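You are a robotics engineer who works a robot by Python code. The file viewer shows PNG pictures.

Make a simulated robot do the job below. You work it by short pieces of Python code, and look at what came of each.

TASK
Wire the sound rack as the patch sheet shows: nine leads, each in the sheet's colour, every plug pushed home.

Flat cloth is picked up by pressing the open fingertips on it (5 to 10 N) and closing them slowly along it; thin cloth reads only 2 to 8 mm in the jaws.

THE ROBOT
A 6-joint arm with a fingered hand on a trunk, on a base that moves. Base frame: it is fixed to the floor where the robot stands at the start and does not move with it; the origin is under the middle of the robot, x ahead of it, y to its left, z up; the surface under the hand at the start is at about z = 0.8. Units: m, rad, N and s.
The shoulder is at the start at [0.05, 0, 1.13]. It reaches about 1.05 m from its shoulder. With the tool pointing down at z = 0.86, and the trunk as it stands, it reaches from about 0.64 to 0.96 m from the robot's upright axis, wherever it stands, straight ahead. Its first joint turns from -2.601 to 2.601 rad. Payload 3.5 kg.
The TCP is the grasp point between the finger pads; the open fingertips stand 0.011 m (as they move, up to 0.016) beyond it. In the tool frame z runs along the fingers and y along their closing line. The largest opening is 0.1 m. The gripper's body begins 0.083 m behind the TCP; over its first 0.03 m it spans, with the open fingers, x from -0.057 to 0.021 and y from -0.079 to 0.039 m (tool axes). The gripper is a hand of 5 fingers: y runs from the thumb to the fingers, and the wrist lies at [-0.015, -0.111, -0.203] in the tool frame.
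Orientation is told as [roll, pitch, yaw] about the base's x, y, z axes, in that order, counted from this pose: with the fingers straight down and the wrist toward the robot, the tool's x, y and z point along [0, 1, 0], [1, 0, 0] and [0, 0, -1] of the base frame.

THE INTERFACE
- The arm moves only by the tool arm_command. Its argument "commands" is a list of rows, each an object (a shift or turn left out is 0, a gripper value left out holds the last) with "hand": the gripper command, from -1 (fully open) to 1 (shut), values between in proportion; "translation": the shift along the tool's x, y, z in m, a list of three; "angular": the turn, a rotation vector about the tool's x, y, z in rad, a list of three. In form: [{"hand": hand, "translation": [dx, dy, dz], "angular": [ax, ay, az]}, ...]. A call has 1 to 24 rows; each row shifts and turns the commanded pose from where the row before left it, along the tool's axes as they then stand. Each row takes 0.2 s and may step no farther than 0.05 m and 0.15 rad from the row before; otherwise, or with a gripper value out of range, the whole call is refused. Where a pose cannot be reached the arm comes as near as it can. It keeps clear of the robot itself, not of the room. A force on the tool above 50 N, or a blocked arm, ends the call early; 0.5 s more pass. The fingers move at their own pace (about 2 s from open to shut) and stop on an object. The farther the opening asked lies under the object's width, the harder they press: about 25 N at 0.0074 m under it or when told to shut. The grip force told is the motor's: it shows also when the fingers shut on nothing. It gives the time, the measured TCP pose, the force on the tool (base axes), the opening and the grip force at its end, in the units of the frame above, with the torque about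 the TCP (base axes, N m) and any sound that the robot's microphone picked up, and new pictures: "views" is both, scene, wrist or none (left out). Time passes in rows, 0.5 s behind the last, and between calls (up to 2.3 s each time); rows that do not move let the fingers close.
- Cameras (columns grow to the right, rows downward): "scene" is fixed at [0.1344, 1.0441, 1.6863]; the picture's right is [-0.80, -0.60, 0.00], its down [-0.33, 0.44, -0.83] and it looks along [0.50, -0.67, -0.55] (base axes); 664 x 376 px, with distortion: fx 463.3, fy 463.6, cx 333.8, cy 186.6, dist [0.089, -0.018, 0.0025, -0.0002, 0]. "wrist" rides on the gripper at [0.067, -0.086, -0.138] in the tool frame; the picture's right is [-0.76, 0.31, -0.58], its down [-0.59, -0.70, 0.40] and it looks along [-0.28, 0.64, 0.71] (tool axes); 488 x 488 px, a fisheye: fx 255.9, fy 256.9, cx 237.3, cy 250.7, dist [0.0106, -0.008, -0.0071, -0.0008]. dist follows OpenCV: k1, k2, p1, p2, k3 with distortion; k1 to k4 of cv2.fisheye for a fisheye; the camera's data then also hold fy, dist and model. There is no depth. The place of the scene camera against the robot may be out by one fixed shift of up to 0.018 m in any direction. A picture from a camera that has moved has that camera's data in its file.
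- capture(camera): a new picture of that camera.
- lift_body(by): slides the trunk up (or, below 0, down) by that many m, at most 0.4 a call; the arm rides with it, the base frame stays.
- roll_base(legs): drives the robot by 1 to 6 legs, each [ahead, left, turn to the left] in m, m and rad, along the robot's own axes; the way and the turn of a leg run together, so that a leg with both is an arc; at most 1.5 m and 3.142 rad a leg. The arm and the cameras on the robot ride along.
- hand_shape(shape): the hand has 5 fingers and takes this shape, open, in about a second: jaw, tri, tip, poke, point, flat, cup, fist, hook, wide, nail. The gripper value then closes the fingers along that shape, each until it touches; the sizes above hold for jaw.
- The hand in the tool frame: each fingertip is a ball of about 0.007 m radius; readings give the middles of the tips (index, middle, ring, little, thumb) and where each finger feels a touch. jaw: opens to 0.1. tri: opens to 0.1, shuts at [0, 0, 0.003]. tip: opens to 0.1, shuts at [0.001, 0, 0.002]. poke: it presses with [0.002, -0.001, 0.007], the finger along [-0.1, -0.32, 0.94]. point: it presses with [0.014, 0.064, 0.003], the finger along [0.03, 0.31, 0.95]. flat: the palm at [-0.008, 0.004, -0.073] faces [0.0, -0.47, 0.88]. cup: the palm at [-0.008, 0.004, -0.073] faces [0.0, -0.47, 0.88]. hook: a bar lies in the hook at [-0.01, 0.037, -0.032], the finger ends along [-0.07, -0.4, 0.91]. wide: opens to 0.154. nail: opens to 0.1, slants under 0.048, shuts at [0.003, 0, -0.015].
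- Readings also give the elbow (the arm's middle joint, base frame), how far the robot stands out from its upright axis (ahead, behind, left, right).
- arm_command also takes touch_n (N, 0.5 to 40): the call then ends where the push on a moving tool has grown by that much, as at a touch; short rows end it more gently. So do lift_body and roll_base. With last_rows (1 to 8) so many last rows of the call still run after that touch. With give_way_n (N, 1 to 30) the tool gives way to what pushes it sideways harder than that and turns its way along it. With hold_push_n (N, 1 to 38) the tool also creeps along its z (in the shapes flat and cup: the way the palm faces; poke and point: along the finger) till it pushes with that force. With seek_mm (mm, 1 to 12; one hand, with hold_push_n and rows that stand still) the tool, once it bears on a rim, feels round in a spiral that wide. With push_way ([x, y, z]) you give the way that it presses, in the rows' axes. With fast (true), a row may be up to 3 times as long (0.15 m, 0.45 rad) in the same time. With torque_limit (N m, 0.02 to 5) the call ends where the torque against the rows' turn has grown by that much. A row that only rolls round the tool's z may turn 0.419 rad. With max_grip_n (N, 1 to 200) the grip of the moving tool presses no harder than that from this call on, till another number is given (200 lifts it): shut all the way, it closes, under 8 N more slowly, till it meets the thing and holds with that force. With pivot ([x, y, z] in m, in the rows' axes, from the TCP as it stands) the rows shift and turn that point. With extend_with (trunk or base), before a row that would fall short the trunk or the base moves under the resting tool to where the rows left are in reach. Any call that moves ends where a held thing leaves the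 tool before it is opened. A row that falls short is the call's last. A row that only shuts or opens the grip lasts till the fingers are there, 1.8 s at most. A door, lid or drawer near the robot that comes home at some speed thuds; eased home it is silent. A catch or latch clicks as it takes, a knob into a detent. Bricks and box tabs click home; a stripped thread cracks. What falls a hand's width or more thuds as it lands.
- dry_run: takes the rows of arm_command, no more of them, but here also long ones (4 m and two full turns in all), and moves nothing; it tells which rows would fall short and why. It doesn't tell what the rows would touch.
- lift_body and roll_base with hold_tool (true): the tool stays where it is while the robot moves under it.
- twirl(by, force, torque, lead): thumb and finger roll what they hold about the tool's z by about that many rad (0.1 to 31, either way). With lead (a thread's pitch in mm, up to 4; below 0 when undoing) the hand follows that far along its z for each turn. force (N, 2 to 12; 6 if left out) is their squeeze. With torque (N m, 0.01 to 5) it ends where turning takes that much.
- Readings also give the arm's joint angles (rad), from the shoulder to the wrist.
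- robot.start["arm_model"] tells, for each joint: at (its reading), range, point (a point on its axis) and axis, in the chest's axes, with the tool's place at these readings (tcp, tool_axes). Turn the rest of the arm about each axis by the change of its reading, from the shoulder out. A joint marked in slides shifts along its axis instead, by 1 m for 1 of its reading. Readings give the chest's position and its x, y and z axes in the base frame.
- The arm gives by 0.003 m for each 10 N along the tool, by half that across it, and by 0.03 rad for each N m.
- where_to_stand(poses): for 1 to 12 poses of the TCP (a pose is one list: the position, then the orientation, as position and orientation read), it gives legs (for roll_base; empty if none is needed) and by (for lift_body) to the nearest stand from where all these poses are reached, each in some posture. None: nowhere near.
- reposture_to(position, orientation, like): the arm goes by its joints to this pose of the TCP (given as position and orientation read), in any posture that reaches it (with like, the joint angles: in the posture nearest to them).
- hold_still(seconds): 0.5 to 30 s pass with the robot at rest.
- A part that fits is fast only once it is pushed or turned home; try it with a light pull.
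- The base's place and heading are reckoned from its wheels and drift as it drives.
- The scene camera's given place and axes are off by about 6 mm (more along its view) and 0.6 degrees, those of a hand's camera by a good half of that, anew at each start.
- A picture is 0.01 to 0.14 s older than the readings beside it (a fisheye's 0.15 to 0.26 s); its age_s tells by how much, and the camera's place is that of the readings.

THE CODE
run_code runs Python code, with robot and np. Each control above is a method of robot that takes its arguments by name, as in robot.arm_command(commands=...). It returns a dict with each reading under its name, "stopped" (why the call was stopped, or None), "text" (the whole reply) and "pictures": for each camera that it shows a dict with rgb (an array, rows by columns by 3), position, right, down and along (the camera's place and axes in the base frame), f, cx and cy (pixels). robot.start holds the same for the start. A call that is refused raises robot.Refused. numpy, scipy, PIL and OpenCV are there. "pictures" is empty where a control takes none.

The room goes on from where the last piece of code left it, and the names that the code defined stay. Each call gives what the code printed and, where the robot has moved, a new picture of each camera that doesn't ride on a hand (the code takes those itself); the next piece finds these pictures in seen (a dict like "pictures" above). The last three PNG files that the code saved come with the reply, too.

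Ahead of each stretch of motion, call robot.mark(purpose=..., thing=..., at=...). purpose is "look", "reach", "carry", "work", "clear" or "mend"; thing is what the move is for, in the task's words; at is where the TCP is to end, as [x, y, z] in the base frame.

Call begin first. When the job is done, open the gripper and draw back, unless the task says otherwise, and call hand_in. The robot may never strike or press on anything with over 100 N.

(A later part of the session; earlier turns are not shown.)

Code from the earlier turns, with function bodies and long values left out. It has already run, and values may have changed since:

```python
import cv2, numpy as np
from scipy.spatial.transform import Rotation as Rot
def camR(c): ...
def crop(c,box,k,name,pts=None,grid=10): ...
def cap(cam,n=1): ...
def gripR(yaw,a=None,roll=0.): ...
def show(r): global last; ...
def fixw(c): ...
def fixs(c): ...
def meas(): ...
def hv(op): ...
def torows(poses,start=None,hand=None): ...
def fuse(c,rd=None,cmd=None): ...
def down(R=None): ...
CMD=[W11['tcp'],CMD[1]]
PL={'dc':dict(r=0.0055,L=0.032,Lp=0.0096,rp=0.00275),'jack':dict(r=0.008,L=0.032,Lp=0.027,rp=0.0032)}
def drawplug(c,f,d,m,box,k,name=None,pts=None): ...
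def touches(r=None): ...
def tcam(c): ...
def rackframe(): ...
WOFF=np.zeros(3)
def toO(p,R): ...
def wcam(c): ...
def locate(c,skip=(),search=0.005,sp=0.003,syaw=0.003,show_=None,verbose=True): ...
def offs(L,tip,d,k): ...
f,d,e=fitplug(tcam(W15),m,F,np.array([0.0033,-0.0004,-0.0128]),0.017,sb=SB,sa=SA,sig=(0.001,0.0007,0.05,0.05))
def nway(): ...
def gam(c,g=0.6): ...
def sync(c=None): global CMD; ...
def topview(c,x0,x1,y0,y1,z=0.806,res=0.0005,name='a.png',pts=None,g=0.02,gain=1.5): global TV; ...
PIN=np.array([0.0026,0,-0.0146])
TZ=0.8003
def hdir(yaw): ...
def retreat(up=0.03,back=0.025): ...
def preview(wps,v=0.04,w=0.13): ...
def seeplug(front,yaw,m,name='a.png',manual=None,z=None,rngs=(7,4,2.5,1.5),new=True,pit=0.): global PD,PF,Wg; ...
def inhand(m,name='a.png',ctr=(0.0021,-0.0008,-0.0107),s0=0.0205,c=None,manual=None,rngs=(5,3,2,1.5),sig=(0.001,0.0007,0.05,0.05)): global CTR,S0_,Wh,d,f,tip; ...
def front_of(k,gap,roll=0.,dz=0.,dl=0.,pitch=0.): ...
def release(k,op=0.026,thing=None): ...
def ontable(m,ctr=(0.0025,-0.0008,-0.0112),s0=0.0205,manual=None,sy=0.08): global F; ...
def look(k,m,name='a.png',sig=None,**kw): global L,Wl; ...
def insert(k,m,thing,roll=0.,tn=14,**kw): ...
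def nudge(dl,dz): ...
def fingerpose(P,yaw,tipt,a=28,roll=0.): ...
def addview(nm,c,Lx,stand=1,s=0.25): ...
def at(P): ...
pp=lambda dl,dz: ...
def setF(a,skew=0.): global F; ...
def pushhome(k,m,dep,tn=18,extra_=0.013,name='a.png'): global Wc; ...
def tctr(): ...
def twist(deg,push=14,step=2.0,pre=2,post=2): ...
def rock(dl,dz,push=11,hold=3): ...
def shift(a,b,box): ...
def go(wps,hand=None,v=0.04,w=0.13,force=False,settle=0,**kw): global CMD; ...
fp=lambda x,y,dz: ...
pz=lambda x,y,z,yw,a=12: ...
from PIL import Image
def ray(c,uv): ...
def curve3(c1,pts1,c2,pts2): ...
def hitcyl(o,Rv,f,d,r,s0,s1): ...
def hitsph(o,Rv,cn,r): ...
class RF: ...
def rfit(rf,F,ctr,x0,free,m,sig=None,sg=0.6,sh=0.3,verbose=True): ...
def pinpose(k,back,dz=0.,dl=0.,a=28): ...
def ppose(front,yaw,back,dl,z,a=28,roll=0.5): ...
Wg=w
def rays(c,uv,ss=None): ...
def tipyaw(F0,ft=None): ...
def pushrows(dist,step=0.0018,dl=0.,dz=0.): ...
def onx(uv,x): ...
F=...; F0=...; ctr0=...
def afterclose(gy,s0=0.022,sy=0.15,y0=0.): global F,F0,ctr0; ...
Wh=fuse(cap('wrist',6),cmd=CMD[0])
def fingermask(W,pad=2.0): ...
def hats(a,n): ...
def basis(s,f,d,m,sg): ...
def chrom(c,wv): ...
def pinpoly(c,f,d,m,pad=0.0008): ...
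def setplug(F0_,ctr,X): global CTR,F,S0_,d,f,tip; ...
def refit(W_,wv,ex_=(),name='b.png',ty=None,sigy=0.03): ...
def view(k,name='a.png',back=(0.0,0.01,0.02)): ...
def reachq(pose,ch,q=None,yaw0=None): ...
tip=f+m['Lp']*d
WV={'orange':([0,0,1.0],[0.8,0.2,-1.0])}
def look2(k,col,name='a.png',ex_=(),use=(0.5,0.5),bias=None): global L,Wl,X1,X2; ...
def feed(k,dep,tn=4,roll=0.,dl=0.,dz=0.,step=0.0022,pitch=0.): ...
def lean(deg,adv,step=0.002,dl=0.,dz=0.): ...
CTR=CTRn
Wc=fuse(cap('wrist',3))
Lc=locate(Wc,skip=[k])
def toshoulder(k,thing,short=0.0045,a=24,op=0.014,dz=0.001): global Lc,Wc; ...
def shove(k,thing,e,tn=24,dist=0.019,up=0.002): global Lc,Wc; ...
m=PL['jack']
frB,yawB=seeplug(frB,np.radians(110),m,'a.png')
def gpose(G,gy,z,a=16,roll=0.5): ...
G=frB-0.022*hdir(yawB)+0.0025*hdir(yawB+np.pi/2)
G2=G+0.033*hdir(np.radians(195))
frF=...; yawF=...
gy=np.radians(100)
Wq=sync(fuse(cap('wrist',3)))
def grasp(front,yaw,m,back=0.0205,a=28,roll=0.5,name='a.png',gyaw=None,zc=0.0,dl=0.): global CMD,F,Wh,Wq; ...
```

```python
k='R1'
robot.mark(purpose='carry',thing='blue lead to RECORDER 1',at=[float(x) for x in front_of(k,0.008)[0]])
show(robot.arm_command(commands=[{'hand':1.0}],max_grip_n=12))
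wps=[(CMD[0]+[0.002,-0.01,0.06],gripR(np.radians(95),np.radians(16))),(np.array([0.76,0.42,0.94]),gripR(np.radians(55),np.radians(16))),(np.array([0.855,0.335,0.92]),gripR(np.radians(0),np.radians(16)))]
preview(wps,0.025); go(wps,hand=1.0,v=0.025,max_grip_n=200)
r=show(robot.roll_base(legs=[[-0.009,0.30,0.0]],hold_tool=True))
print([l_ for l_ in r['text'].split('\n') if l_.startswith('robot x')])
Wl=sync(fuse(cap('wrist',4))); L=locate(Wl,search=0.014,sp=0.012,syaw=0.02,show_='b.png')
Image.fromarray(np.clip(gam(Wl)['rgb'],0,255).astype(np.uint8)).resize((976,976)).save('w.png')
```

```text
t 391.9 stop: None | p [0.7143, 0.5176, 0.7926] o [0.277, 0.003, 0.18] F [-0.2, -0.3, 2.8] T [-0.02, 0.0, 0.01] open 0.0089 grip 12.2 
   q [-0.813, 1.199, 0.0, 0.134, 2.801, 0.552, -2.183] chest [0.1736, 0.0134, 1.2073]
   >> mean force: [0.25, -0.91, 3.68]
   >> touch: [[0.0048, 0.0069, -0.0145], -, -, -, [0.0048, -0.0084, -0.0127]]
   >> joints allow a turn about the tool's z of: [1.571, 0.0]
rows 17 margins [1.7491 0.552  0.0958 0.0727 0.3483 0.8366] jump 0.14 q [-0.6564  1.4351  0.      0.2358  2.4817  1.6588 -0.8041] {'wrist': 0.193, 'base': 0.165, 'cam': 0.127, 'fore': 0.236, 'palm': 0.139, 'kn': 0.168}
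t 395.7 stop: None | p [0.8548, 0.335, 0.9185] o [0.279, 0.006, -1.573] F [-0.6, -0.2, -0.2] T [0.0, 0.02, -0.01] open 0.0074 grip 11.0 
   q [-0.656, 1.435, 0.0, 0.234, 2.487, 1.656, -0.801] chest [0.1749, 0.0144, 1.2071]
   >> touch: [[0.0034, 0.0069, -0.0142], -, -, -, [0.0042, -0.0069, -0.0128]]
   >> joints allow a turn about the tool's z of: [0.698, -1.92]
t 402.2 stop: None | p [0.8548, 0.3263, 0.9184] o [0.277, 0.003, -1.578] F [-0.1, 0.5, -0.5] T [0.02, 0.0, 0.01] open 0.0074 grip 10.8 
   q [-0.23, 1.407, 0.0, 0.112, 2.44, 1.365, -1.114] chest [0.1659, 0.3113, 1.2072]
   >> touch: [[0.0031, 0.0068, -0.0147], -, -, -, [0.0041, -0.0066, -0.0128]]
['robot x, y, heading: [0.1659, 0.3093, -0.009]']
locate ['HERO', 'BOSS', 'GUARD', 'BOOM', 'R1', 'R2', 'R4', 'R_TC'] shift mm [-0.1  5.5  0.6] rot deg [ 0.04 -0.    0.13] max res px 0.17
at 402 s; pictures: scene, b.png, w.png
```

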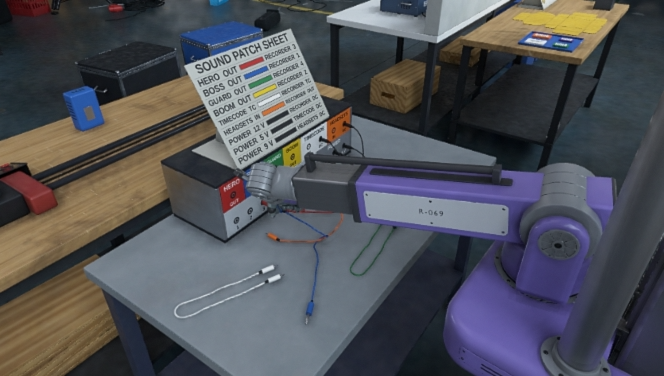

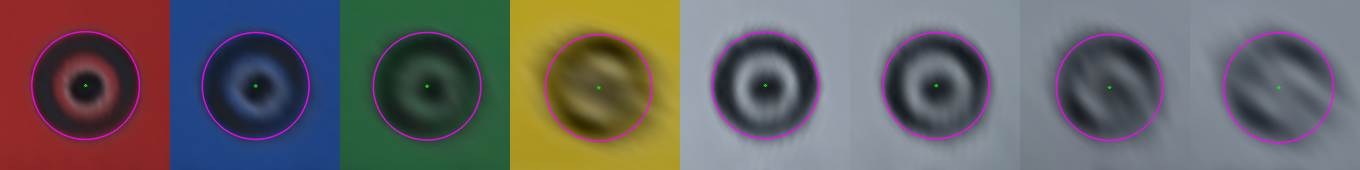

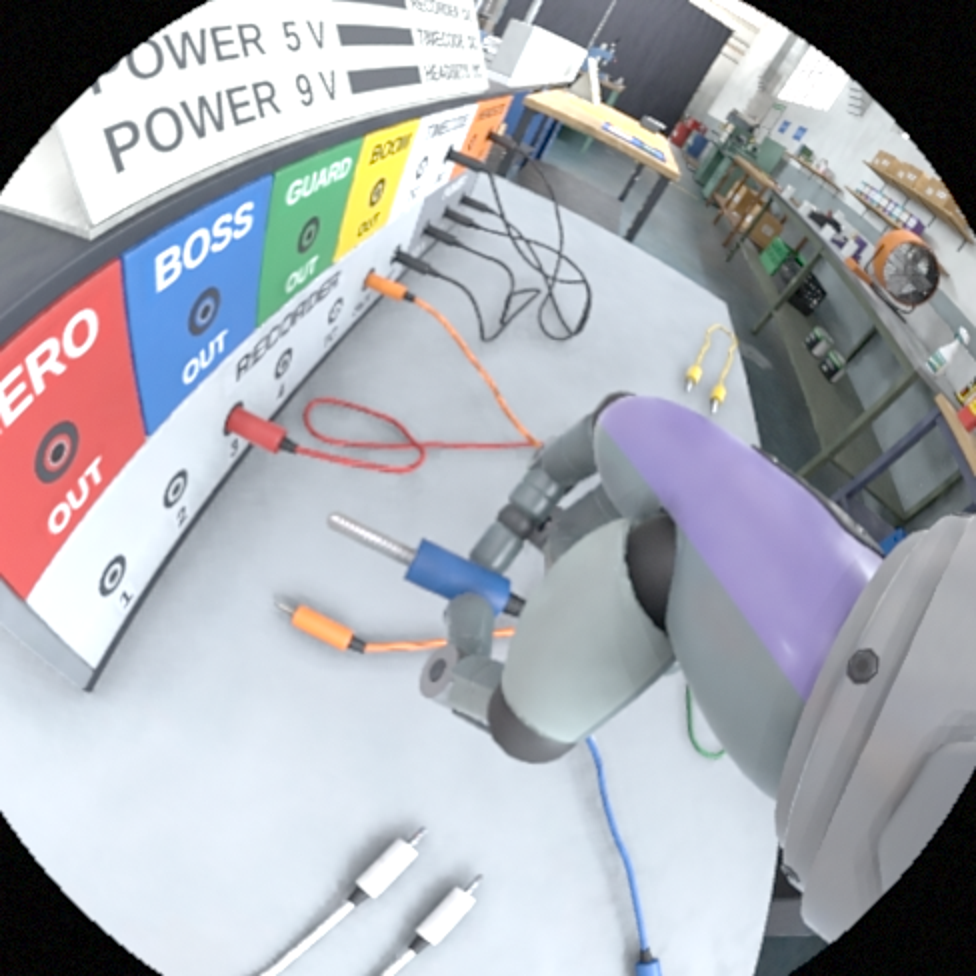

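```python
def setoff(W_,L_):
    global WOFF
    c0=fixw(W_); dR=camR(L_).T@camR(c0); th=Rot.from_matrix(dR).as_rotvec()[2]; o=np.array([0.9,0.1,0])
    t=L_['position']-(Rot.from_euler('z',th).apply(c0['position']-o)+o); WOFF=np.array([t[0],t[1],th]); print('WOFF',WOFF,'dz',t[2])
setoff(Wl,L); L=locate(Wl)
c=fixs(cap('scene',8)); topview(c,0.62,1.02,0.05,0.55,TZ+0.004,0.0005,'top.png',gain=1.3)
crop(c,(255,190,355,290),10,'sc.png')
```

```text
WOFF [0.0006 0.0056 0.0023] dz 0.0005775719724721018
locate ['HERO', 'BOSS', 'GUARD', 'BOOM', 'R1', 'R2', 'R4', 'R_TC'] shift mm [0.  0.1 0.6] rot deg [ 0.02 -0.   -0.01] max res px 0.24
at 402 s; pictures: top.png, sc.png
```

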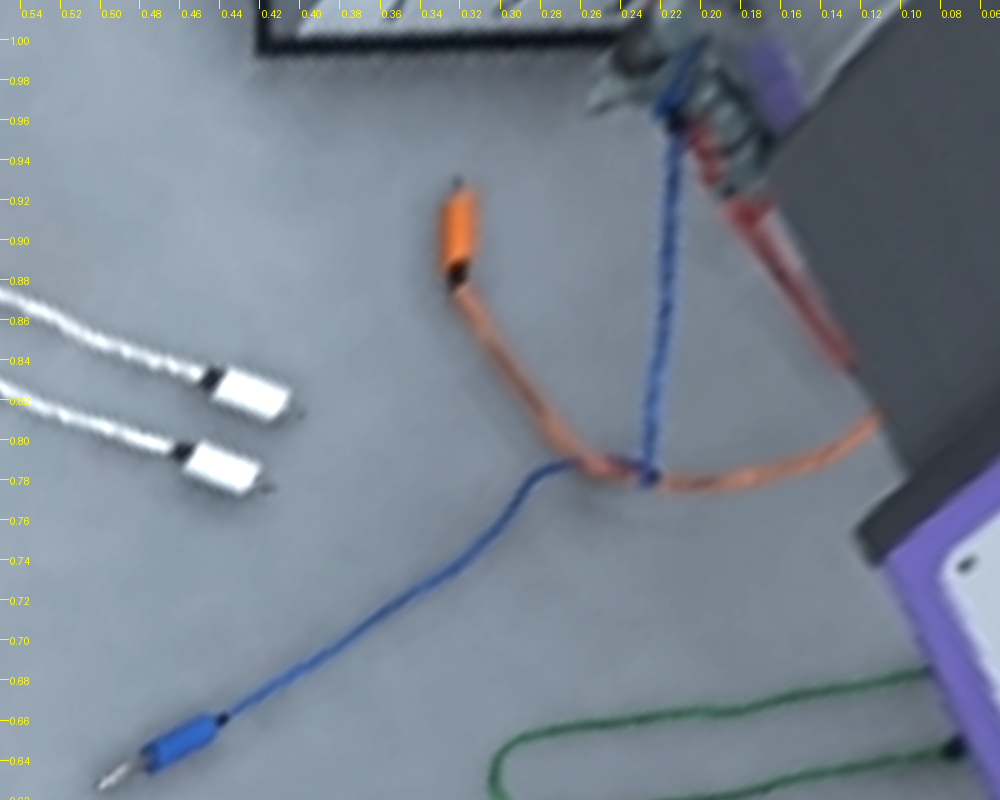

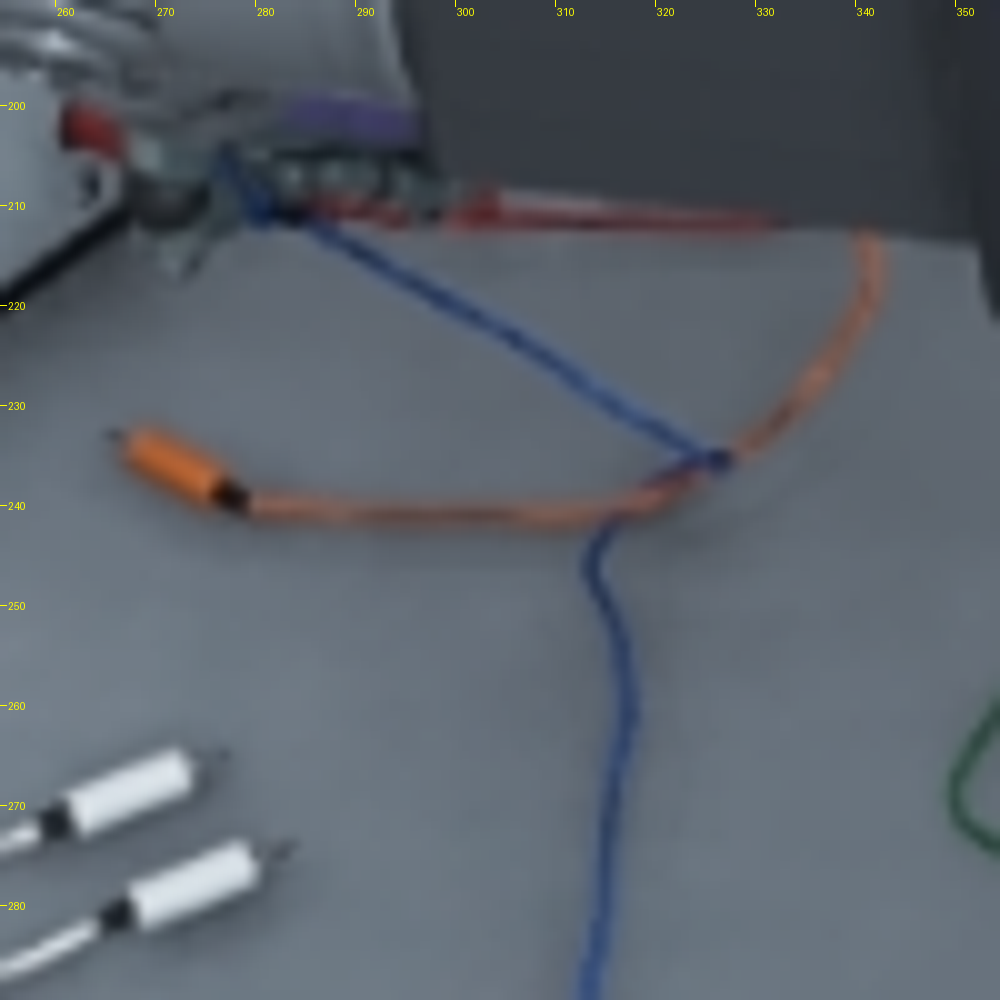

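```python
inhand(m,None,CTR,S0_,c=Wl,rngs=(5,3,2,1.5),sig=(0.001,0.0008,0.05,0.08))
X1=refit(Wl,WV['blue'][0]); X2=refit(Wl,WV['blue'][1],name=None); print('tip line %.1f'%np.degrees(tipyaw(F0)))
setplug(F0,ctr0,0.5*(X1+X2)); drawplug(gam(tcam(Wl)),f,d,m,(135,230,275,325),7,'a.png')
topview(L,0.78,1.0,0.24,0.50,TZ+0.006,0.00026,'top.png',g=0.01)
```

```text
fit: front 21.7 mm ahead, off left/up 0.4 -0.4 mm, yaw -3.7 pitch 2.8 deg, rms 0.12 px
s 21.9 left 0.0 up -1.1 yaw 2.1±0.3 pitch 0.2±0.4 r 7.19 L 31.38 sg 0.96 sh 0.30 Lp 29.50 rp 3.00 rms 4.94
s 21.7 left 0.4 up -0.8 yaw 1.9±0.5 pitch 1.4±0.7 r 6.85 L 31.24 sg 1.37 sh 0.30 Lp 29.50 rp 3.00 rms 1.19
tip line 3.2
at 402 s; pictures: b.png, a.png, top.png
```

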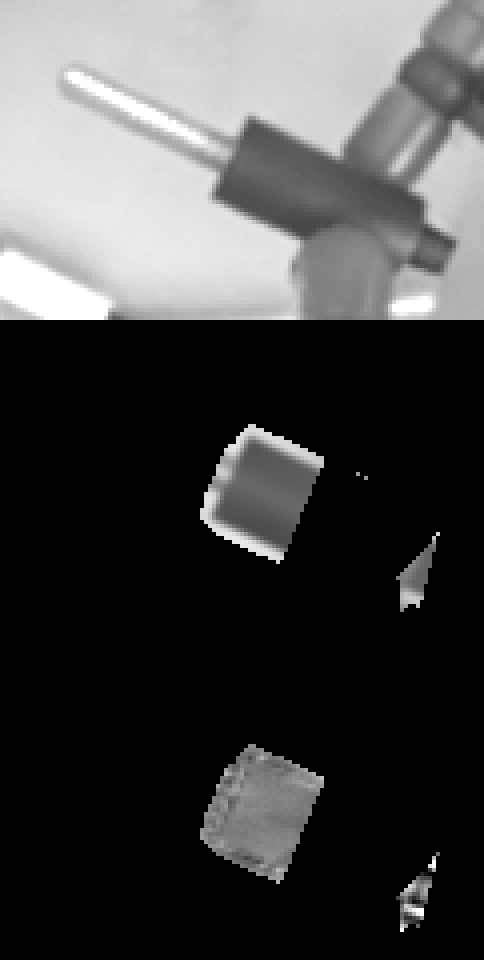

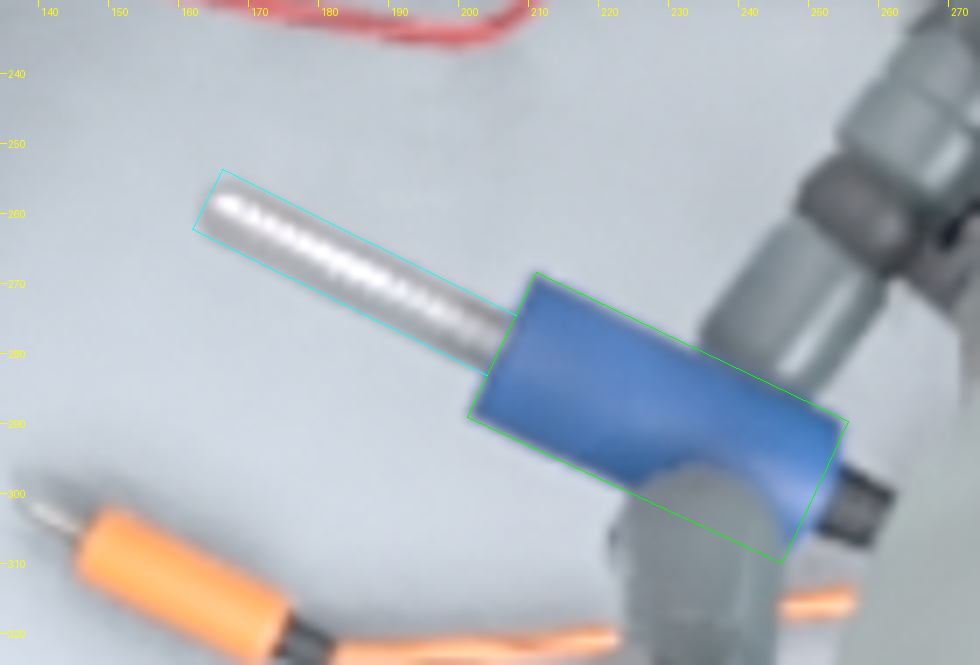

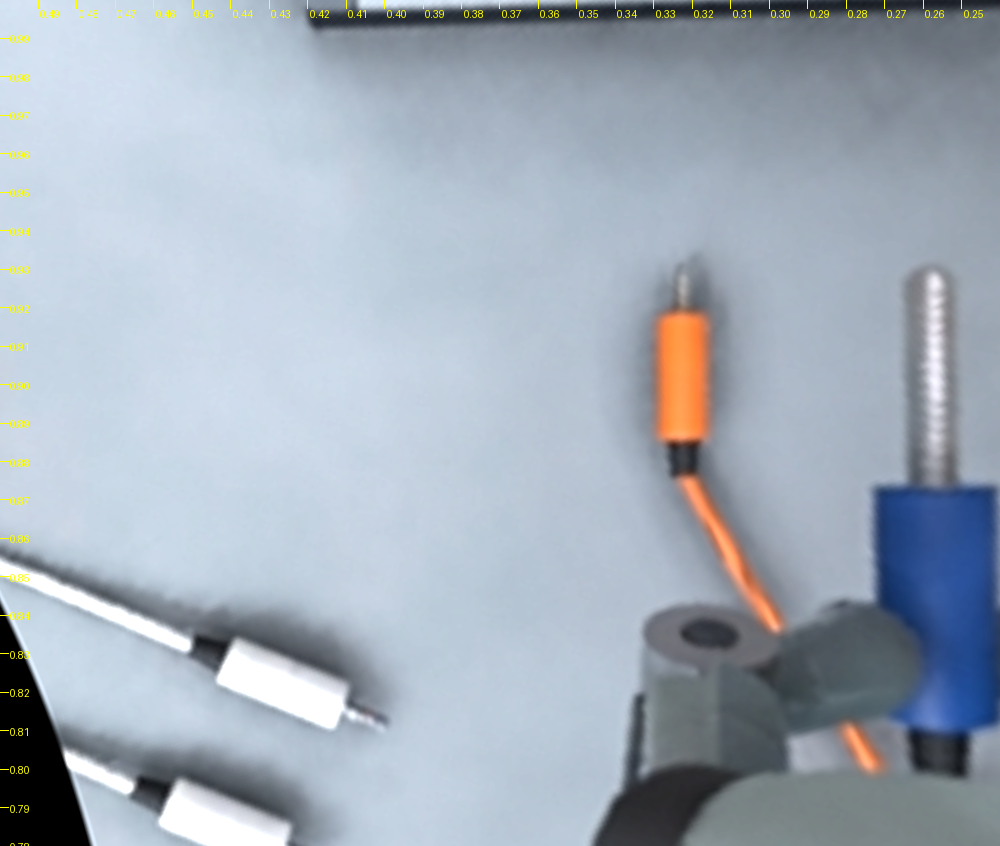

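```python
def hp(x,y,z,yw=0,a=11,roll=0):
    R=gripR(np.radians(yw),np.radians(a),np.radians(roll)); return toO(np.array([x,y,z])-R@CTR,R)
robot.mark(purpose='work',thing='loose orange plug: roll it clear of the blue cable',at=[float(x) for x in hp(0.862,0.397,TZ+0.0135,-2)[0]])
go([hp(0.858,0.302,TZ+0.05,-2),hp(0.862,0.302,TZ+0.0140,-2)],hand=1.0,v=0.014,settle=1)
go([hp(0.862,0.397,TZ+0.0135,-2)],hand=1.0,v=0.009,settle=1)
w=fuse(cap('wrist',2)); topview(wcam(w),0.78,1.0,0.26,0.52,TZ+0.006,0.00026,'top.png',g=0.01)
c=fixs(cap('scene',4)); crop(c,(235,200,355,300),8,'sc.png')
```

```text
t 404.8 stop: None | p [0.86, 0.2958, 0.7999] o [0.192, 0.002, -1.611] F [-0.2, 0.2, -0.3] T [-0.04, 0.03, -0.01] open 0.0074 grip 10.6 
   q [-0.173, 1.236, 0.0, 0.159, 2.44, 1.281, -1.08] chest [0.1659, 0.3111, 1.2072]
   >> touch: [[0.0032, 0.0066, -0.014], -, -, -, [0.0029, -0.0072, -0.0114]]
   >> joints allow a turn about the tool's z of: [0.873, -1.222]
t 407.8 stop: None | p [0.86, 0.3927, 0.801] o [0.192, 0.002, -1.611] F [-0.4, 0.0, 0.5] T [-0.01, 0.01, -0.01] open 0.0075 grip 11.0 
   q [-0.323, 1.246, 0.0, 0.182, 2.463, 1.379, -0.974] chest [0.1659, 0.3113, 1.2072]
   >> touch: [[0.0032, 0.0065, -0.0136], -, -, -, [0.0033, -0.0072, -0.0137]]
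   >> joints allow a turn about the tool's z of: [0.873, -1.396]
   off by [-0.0013  0.0029  0.0016]
at 408 s; pictures: scene, top.png, sc.png
```

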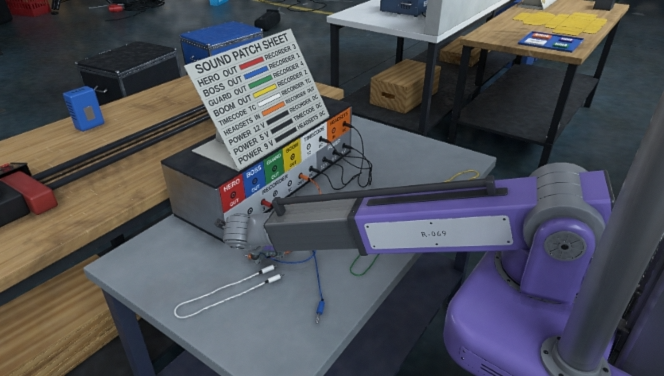

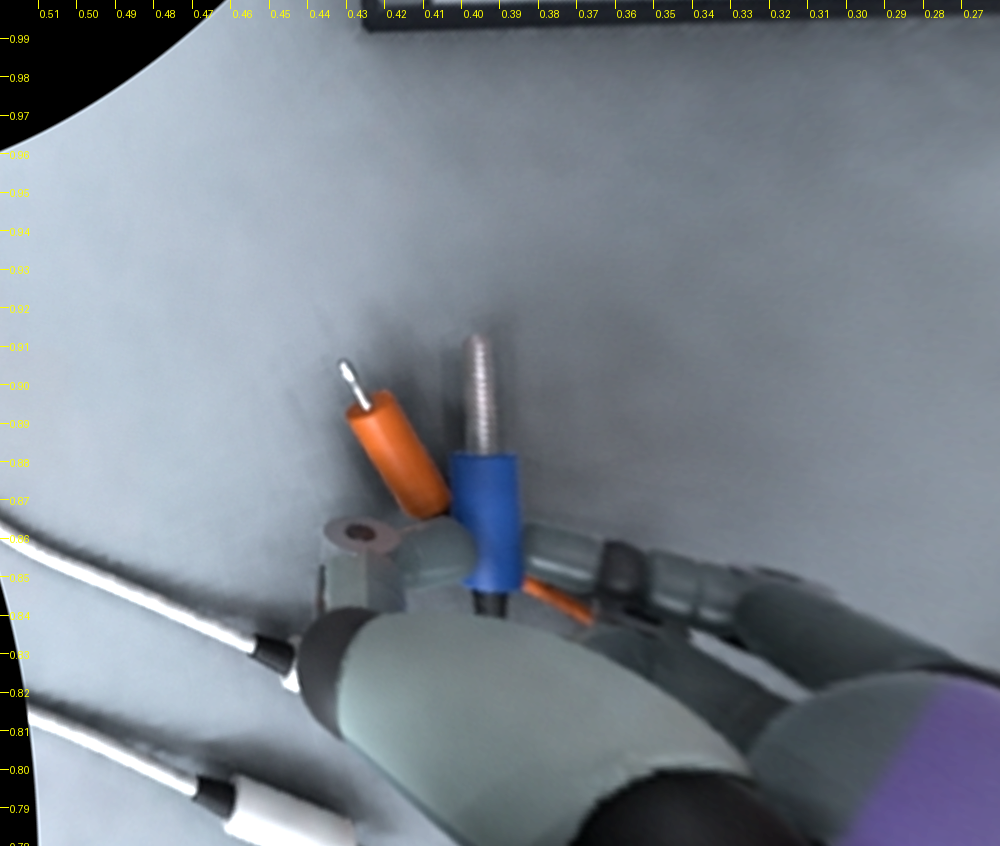

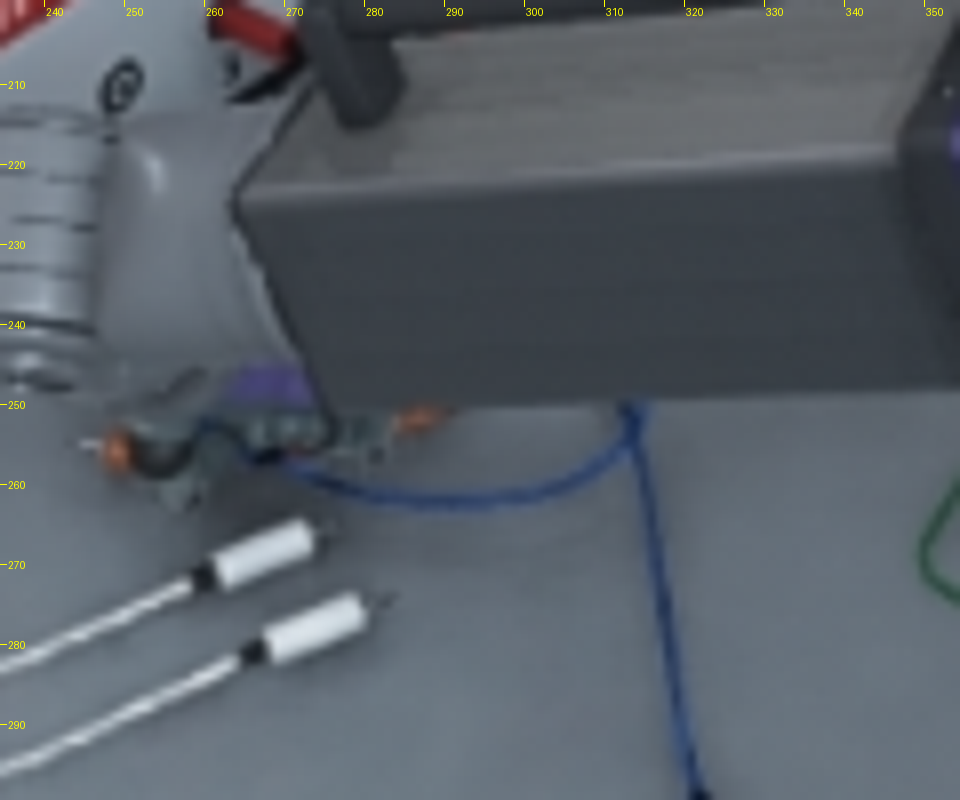

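```python
robot.mark(purpose='carry',thing='blue lead to RECORDER 1',at=[float(x) for x in front_of(k,0.008)[0]])
wps=[hp(0.863,0.390,TZ+0.045,-2,13),hp(0.885,0.345,0.858,-2,15),front_of(k,0.025,dl=-0.006),front_of(k,0.008)]
preview(wps,0.016); go(wps,hand=1.0,v=0.016,settle=2)
e=look2(k,'blue')
```

```text
rows 10 margins [2.2535 0.5934 0.1144 0.4018 0.6243 1.9508] jump 0.02 q [-0.2392  1.3116  0.      0.2172  2.4271  1.3151 -1.0512] {'wrist': 0.092, 'base': 0.069, 'cam': 0.031, 'fore': 0.146, 'palm': 0.055, 'kn': 0.084}
t 410.4 stop: None | p [0.9386, 0.3576, 0.8361] o [0.262, -0.002, -1.573] F [0.7, -0.5, -0.4] T [0.02, -0.03, 0.01] open 0.0075 grip 11.5 
   q [-0.246, 1.311, 0.0, 0.218, 2.426, 1.312, -1.051] chest [0.1661, 0.3112, 1.2072]
   >> mean force: [0.47, -0.02, -0.36]
   >> touch: [[0.0028, 0.0074, -0.0138], -, -, -, [0.0035, -0.0072, -0.0127]]
   >> joints allow a turn about the tool's z of: [0.873, -1.396]
locate ['HERO', 'BOSS', 'R1', 'R2'] shift mm [ 0.2 -1.9 -0. ] rot deg [-0.05  0.02 -0.03] max res px 0.22
fit: front 21.8 mm ahead, off left/up 0.1 -0.1 mm, yaw -0.0 pitch -1.8 deg, rms 0.09 px
s 22.0 left 0.2 up -1.3 yaw 3.3±0.3 pitch 0.4±0.4 r 7.19 L 31.63 sg 1.03 sh 0.30 Lp 29.50 rp 3.00 rms 5.18
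s 22.2 left 0.0 up -0.7 yaw 6.9±0.5 pitch 3.1±0.9 r 6.82 L 31.87 sg 1.39 sh 0.30 Lp 29.50 rp 3.00 rms 1.47
tip line 3.2
pin vs R1: gap 6.2 left -1.2 up 0.4 mm; axis yaw 3.1 pitch 0.9 deg
at 411 s; pictures: scene, b.png, a.png
```

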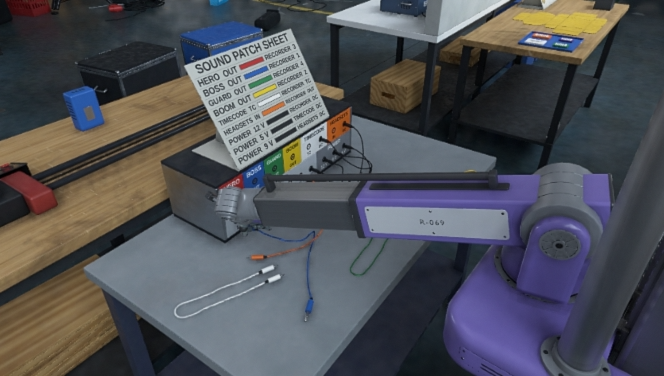

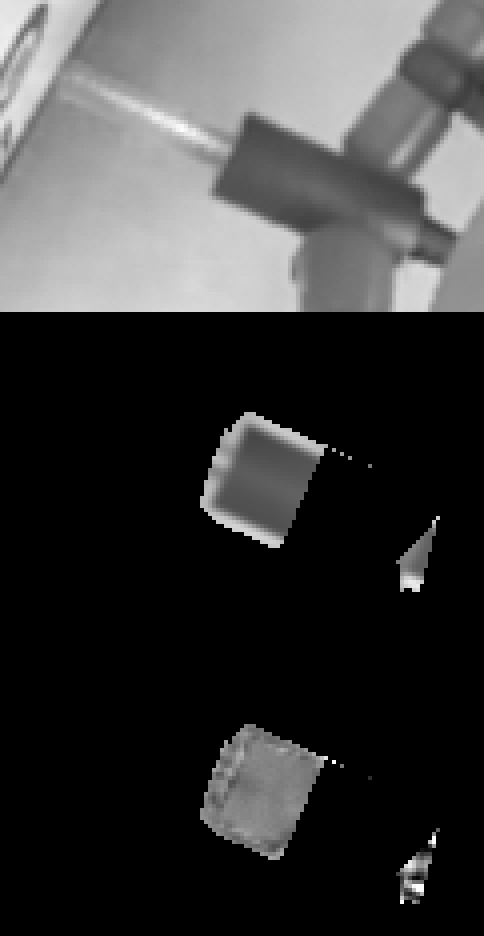

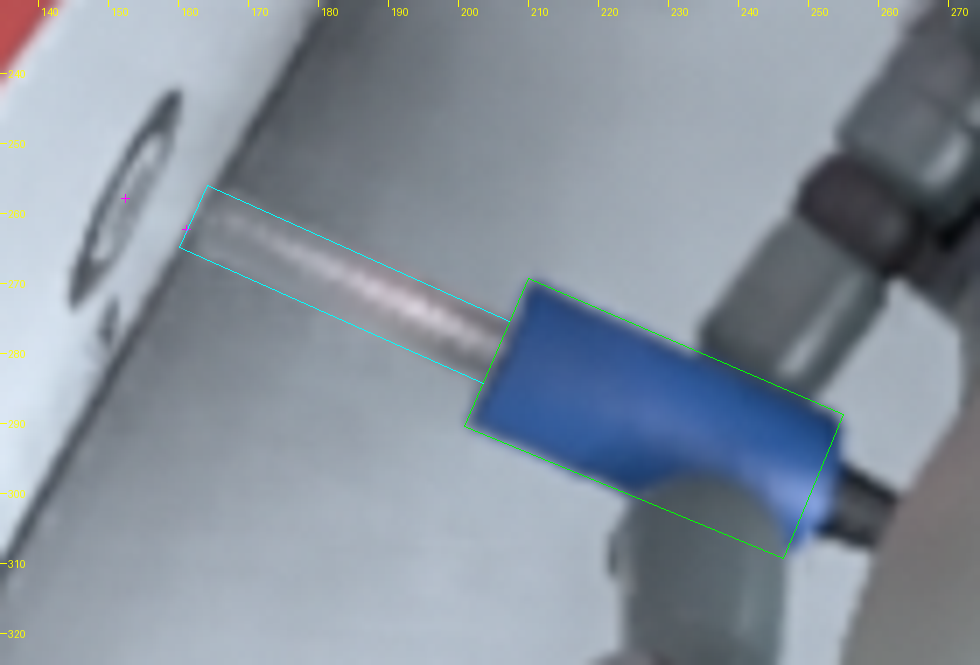

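```python
setplug(F0,ctr0,0.85*X1+0.15*X2); offs(L,tip,d,k)
def home(k,dep,deg,tn=17,dl=0.,dz=0.):
    global Wc,Lc
    rem=m['Lp']-dep; ps=lean(deg,max(0.004,rem-0.009),step=0.002,dl=dl,dz=dz); n,l=rackframe(); no=Rot.from_euler('z',-WOFF[2]).apply(n)
    ps+=[(ps[-1][0]+no*0.002*i,ps[-1][1]) for i in range(1,11)]
    r=show(robot.arm_command(commands=torows(ps),touch_n=tn)); sync()
    Wc=fuse(cap('wrist',3)); Lc=locate(Wc,skip=[k]); view(k,back=(0,m['L'])); return 'snap' in r['text']
robot.mark(purpose='work',thing='blue lead into RECORDER 1',at=[float(x) for x in front_of(k,-m['Lp'])[0]])
dep=feed(k,0.012,step=0.0025); view(k,'b.png')
if dep>0.009 and abs(last['contact_force'][1])<2.5 and abs(last['contact_force'][2])<2.5: ok=home(k,dep,6,tn=19)
```

```text
pin vs R1: gap 6.2 left -2.3 up -0.7 mm; axis yaw 1.8 pitch -0.1 deg
t 413.0 stop: stopped in row 8: the force on the tool changed by as much as was asked; the commanded pose now lies on the row's line, as far along as the tool got | p [0.9551, 0.3624, 0.8366] o [0.268, 0.001, -1.604] F [1.8, 0.2, 0.6] T [0.0, -0.02, 0.04] open 0.0064 grip 19.0 
   q [-0.25, 1.319, 0.0, 0.237, 2.429, 1.335, -1.028] chest [0.1664, 0.3113, 1.2073]
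   >> touch: [[0.0033, 0.0074, -0.0145], -, -, -, [0.0019, -0.0072, -0.0137]]
   >> joints allow a turn about the tool's z of: [0.873, -1.396]
   >> stopped in row 8: the force on the tool changed by as much as was asked; the commanded pose now lies on the row's line, as far along as the tool got
pin vs R1: gap -11.2 left 1.1 up 0.2 mm; axis yaw 0.1 pitch 0.3 deg
t 416.4 stop: None | p [0.9783, 0.3631, 0.839] o [0.374, 0.007, -1.604] F [-16.1, 2.2, 1.2] T [0.02, -0.22, -0.02] open 0.0061 grip 24.9 
   q [-0.248, 1.312, 0.0, 0.244, 2.386, 1.257, -0.949] chest [0.1637, 0.3117, 1.2077]
   >> touch: [[0.0041, 0.007, -0.0151], -, -, -, [0.0012, -0.0073, -0.0128]]
   >> joints allow a turn about the tool's z of: [0.873, -1.396]
   >> heard: snap
no sockets
at 418 s; pictures: scene, b.png, a.png
```

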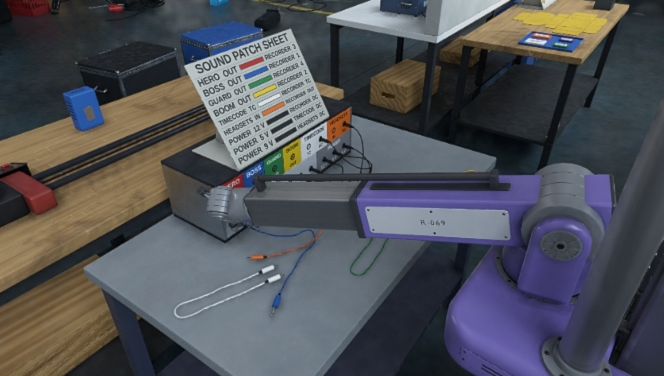

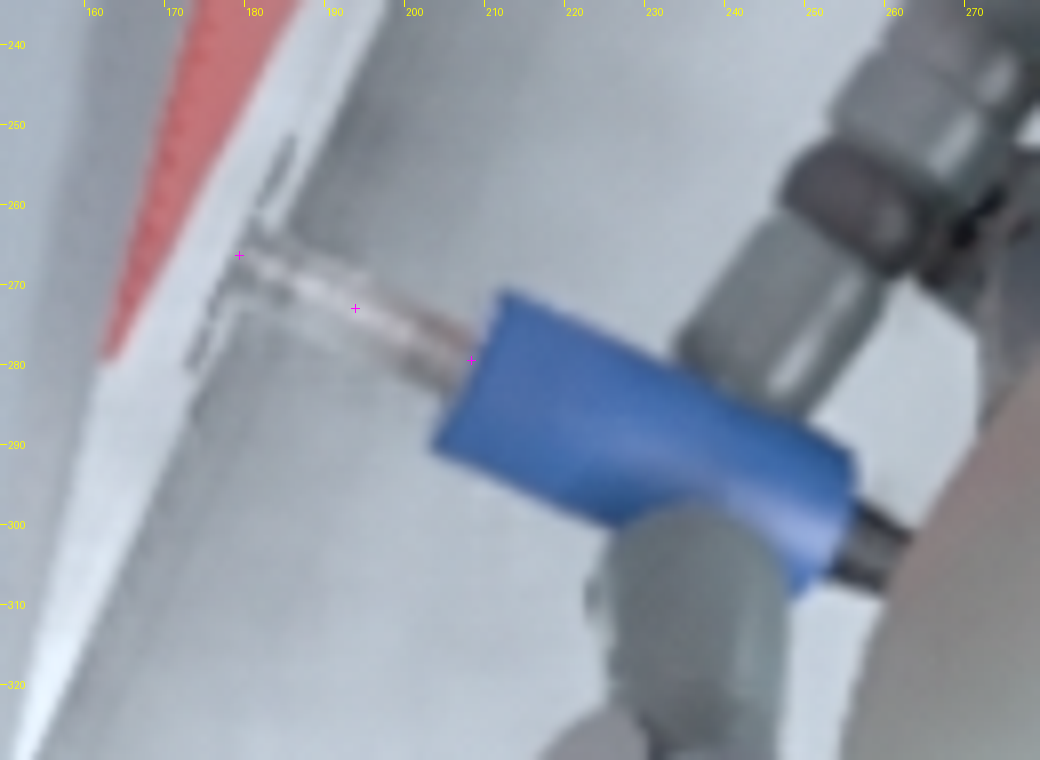

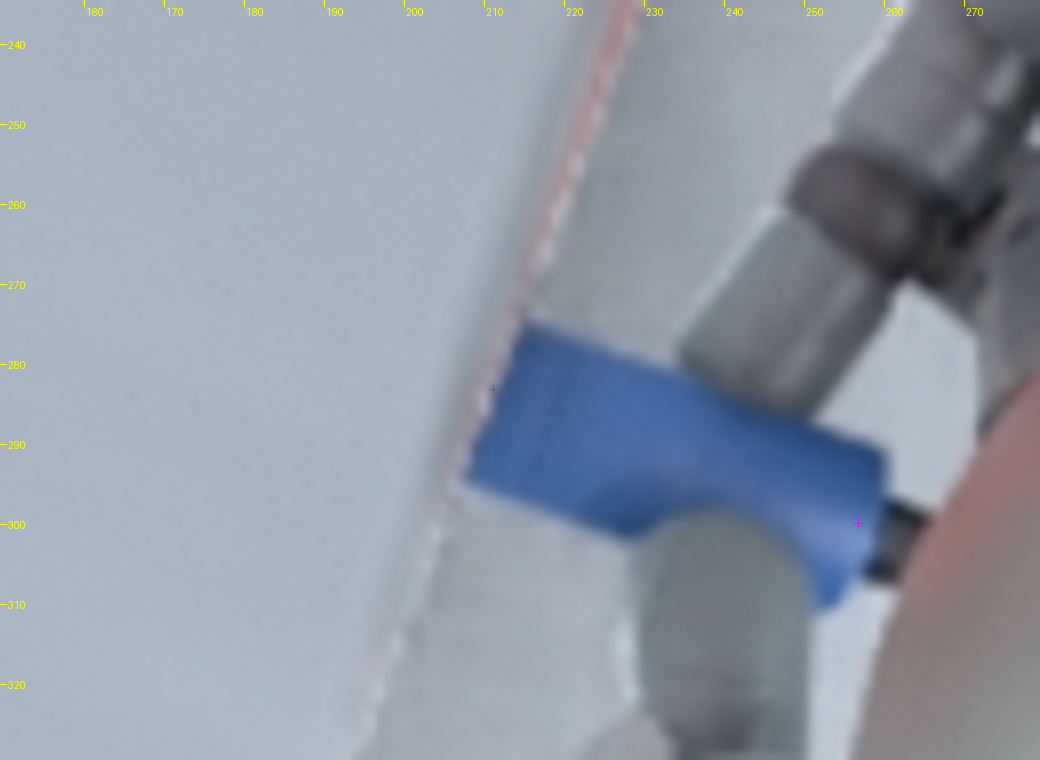

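```python
c=fixs(cap('scene',8)); topview(c,0.66,1.0,0.15,0.55,TZ+0.005,0.0004,'top.png',gain=1.3)
crop(c,(235,210,335,320),9,'sc.png')
```

```text
at 418 s; pictures: top.png, sc.png
```

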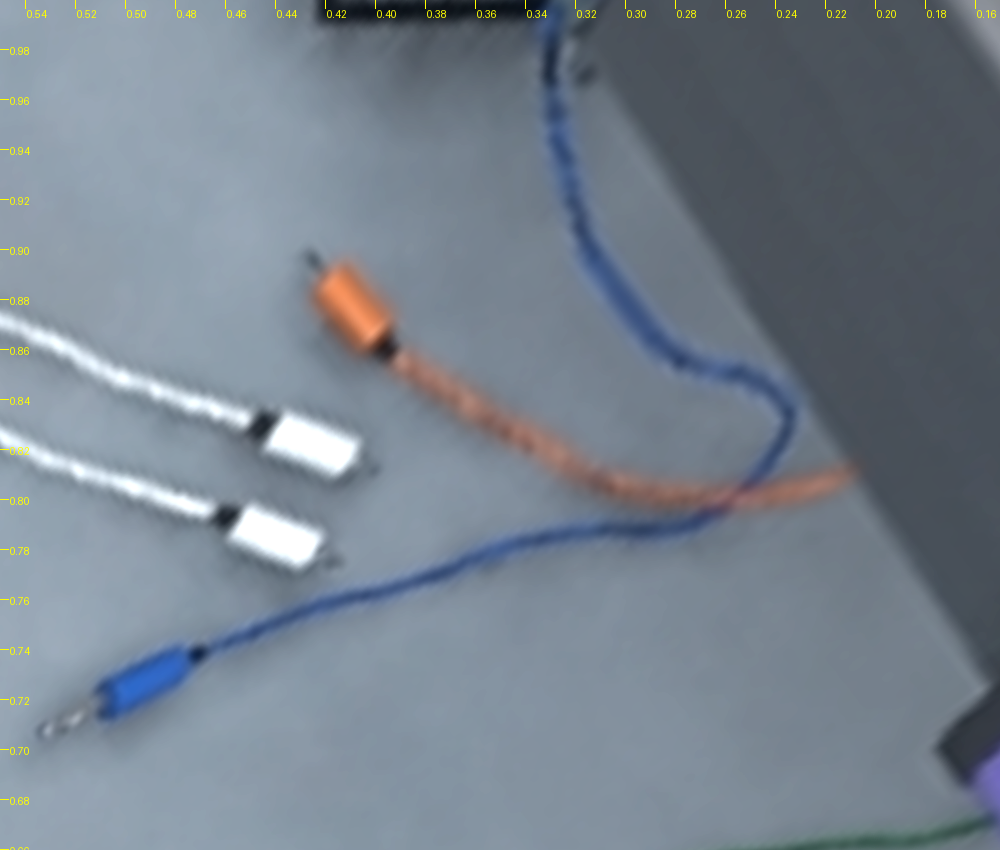

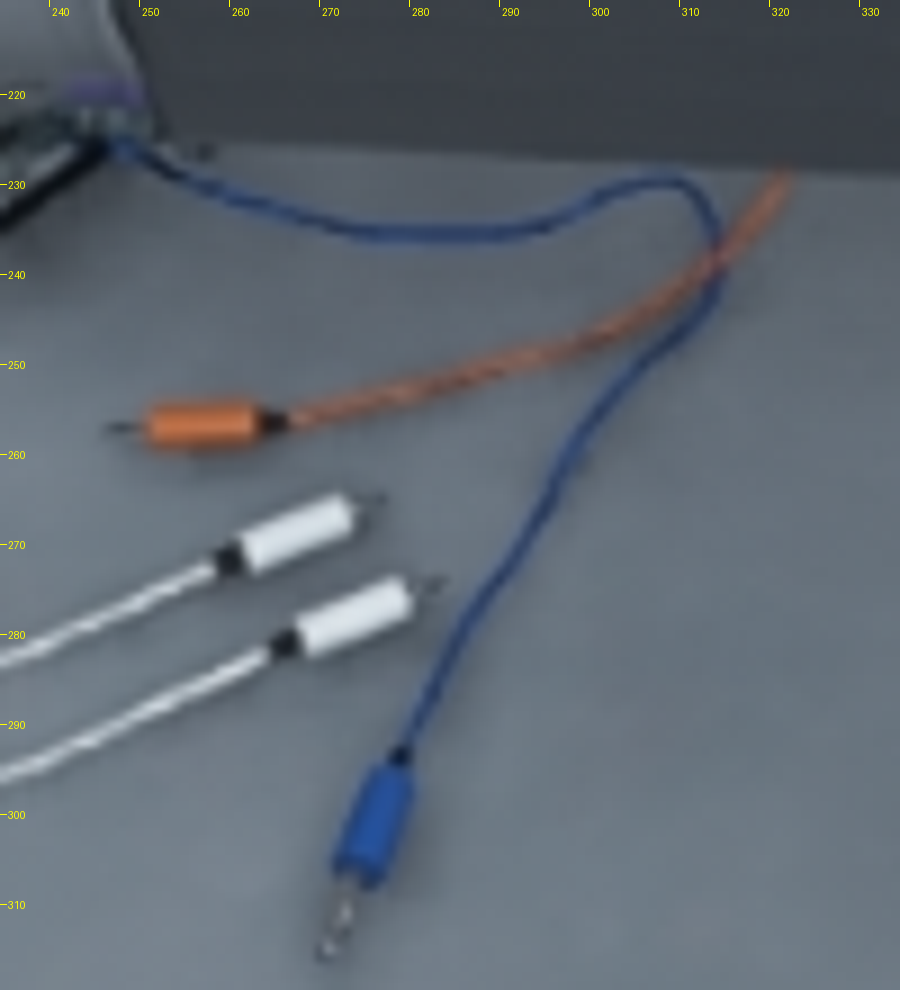

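```python
release('R1',0.023,'blue plug in RECORDER 1')
m=PL['mini']; front=np.array([0.89,0.418,TZ+m['r']]); yaw=np.radians(38); gy=np.radians(28)
pg=gpose(front-0.023*hdir(yaw)-0.015*hdir(gy),gy,TZ+0.048,a=20)
robot.mark(purpose='reach',thing='orange lead, second plug',at=[float(x) for x in pg[0]])
wps=[retreat(0.03,0.035),(0.5*(CMD[0]+pg[0])+[-0.025,0.008,0.028],gripR(np.radians(18),np.radians(20))),pg]
preview(wps,0.022); go(wps,v=0.022,settle=2)
front,yaw=seeplug(front,yaw,m,'a.png')
topview(wcam(Wg),0.76,0.96,0.30,0.50,TZ+0.006,0.0002,'top.png',g=0.01)
```

```text
t 419.7 stop: None | p [0.9823, 0.3633, 0.8372] o [0.371, 0.007, -1.601] F [-0.7, 0.4, 1.0] T [-0.05, 0.01, 0.04] open 0.0242 grip 0.1 
   q [-0.246, 1.312, 0.0, 0.244, 2.388, 1.257, -0.953] chest [0.1666, 0.312, 1.2085]
   >> touch: [-, [-0.0067, 0.002, -0.0258], -, -, -]
   >> joints allow a turn about the tool's z of: [0.873, -1.396]
rows 8 margins [2.3025 0.5703 0.0903 0.4492 0.7337 1.6958] jump 0.09 q [-0.2603  1.2335  0.      0.0903  2.4132  0.8936 -1.3061] {'wrist': 0.095, 'base': 0.063, 'cam': 0.037, 'fore': 0.147, 'palm': 0.043, 'kn': 0.07}
t 421.9 stop: None | p [0.859, 0.3953, 0.8343] o [0.347, 0.005, -1.088] F [-0.6, 0.2, 0.4] T [-0.02, 0.03, 0.01] open 0.0233 grip 0.1 
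   q [-0.279, 1.237, 0.0, 0.089, 2.409, 0.904, -1.297] chest [0.1664, 0.3119, 1.2084]
   >> mean force: [0.05, 0.08, 0.49]
   >> joints allow a turn about the tool's z of: [1.047, -0.873]
fit: front 15.2 mm ahead, off left/up 2.2 -0.0 mm, yaw 2.7 pitch -0.0 deg, rms 0.13 px
front [0.8883 0.4204 0.8064] yaw 40.7 box 132 263
at 422 s; pictures: scene, a.png, top.png
```

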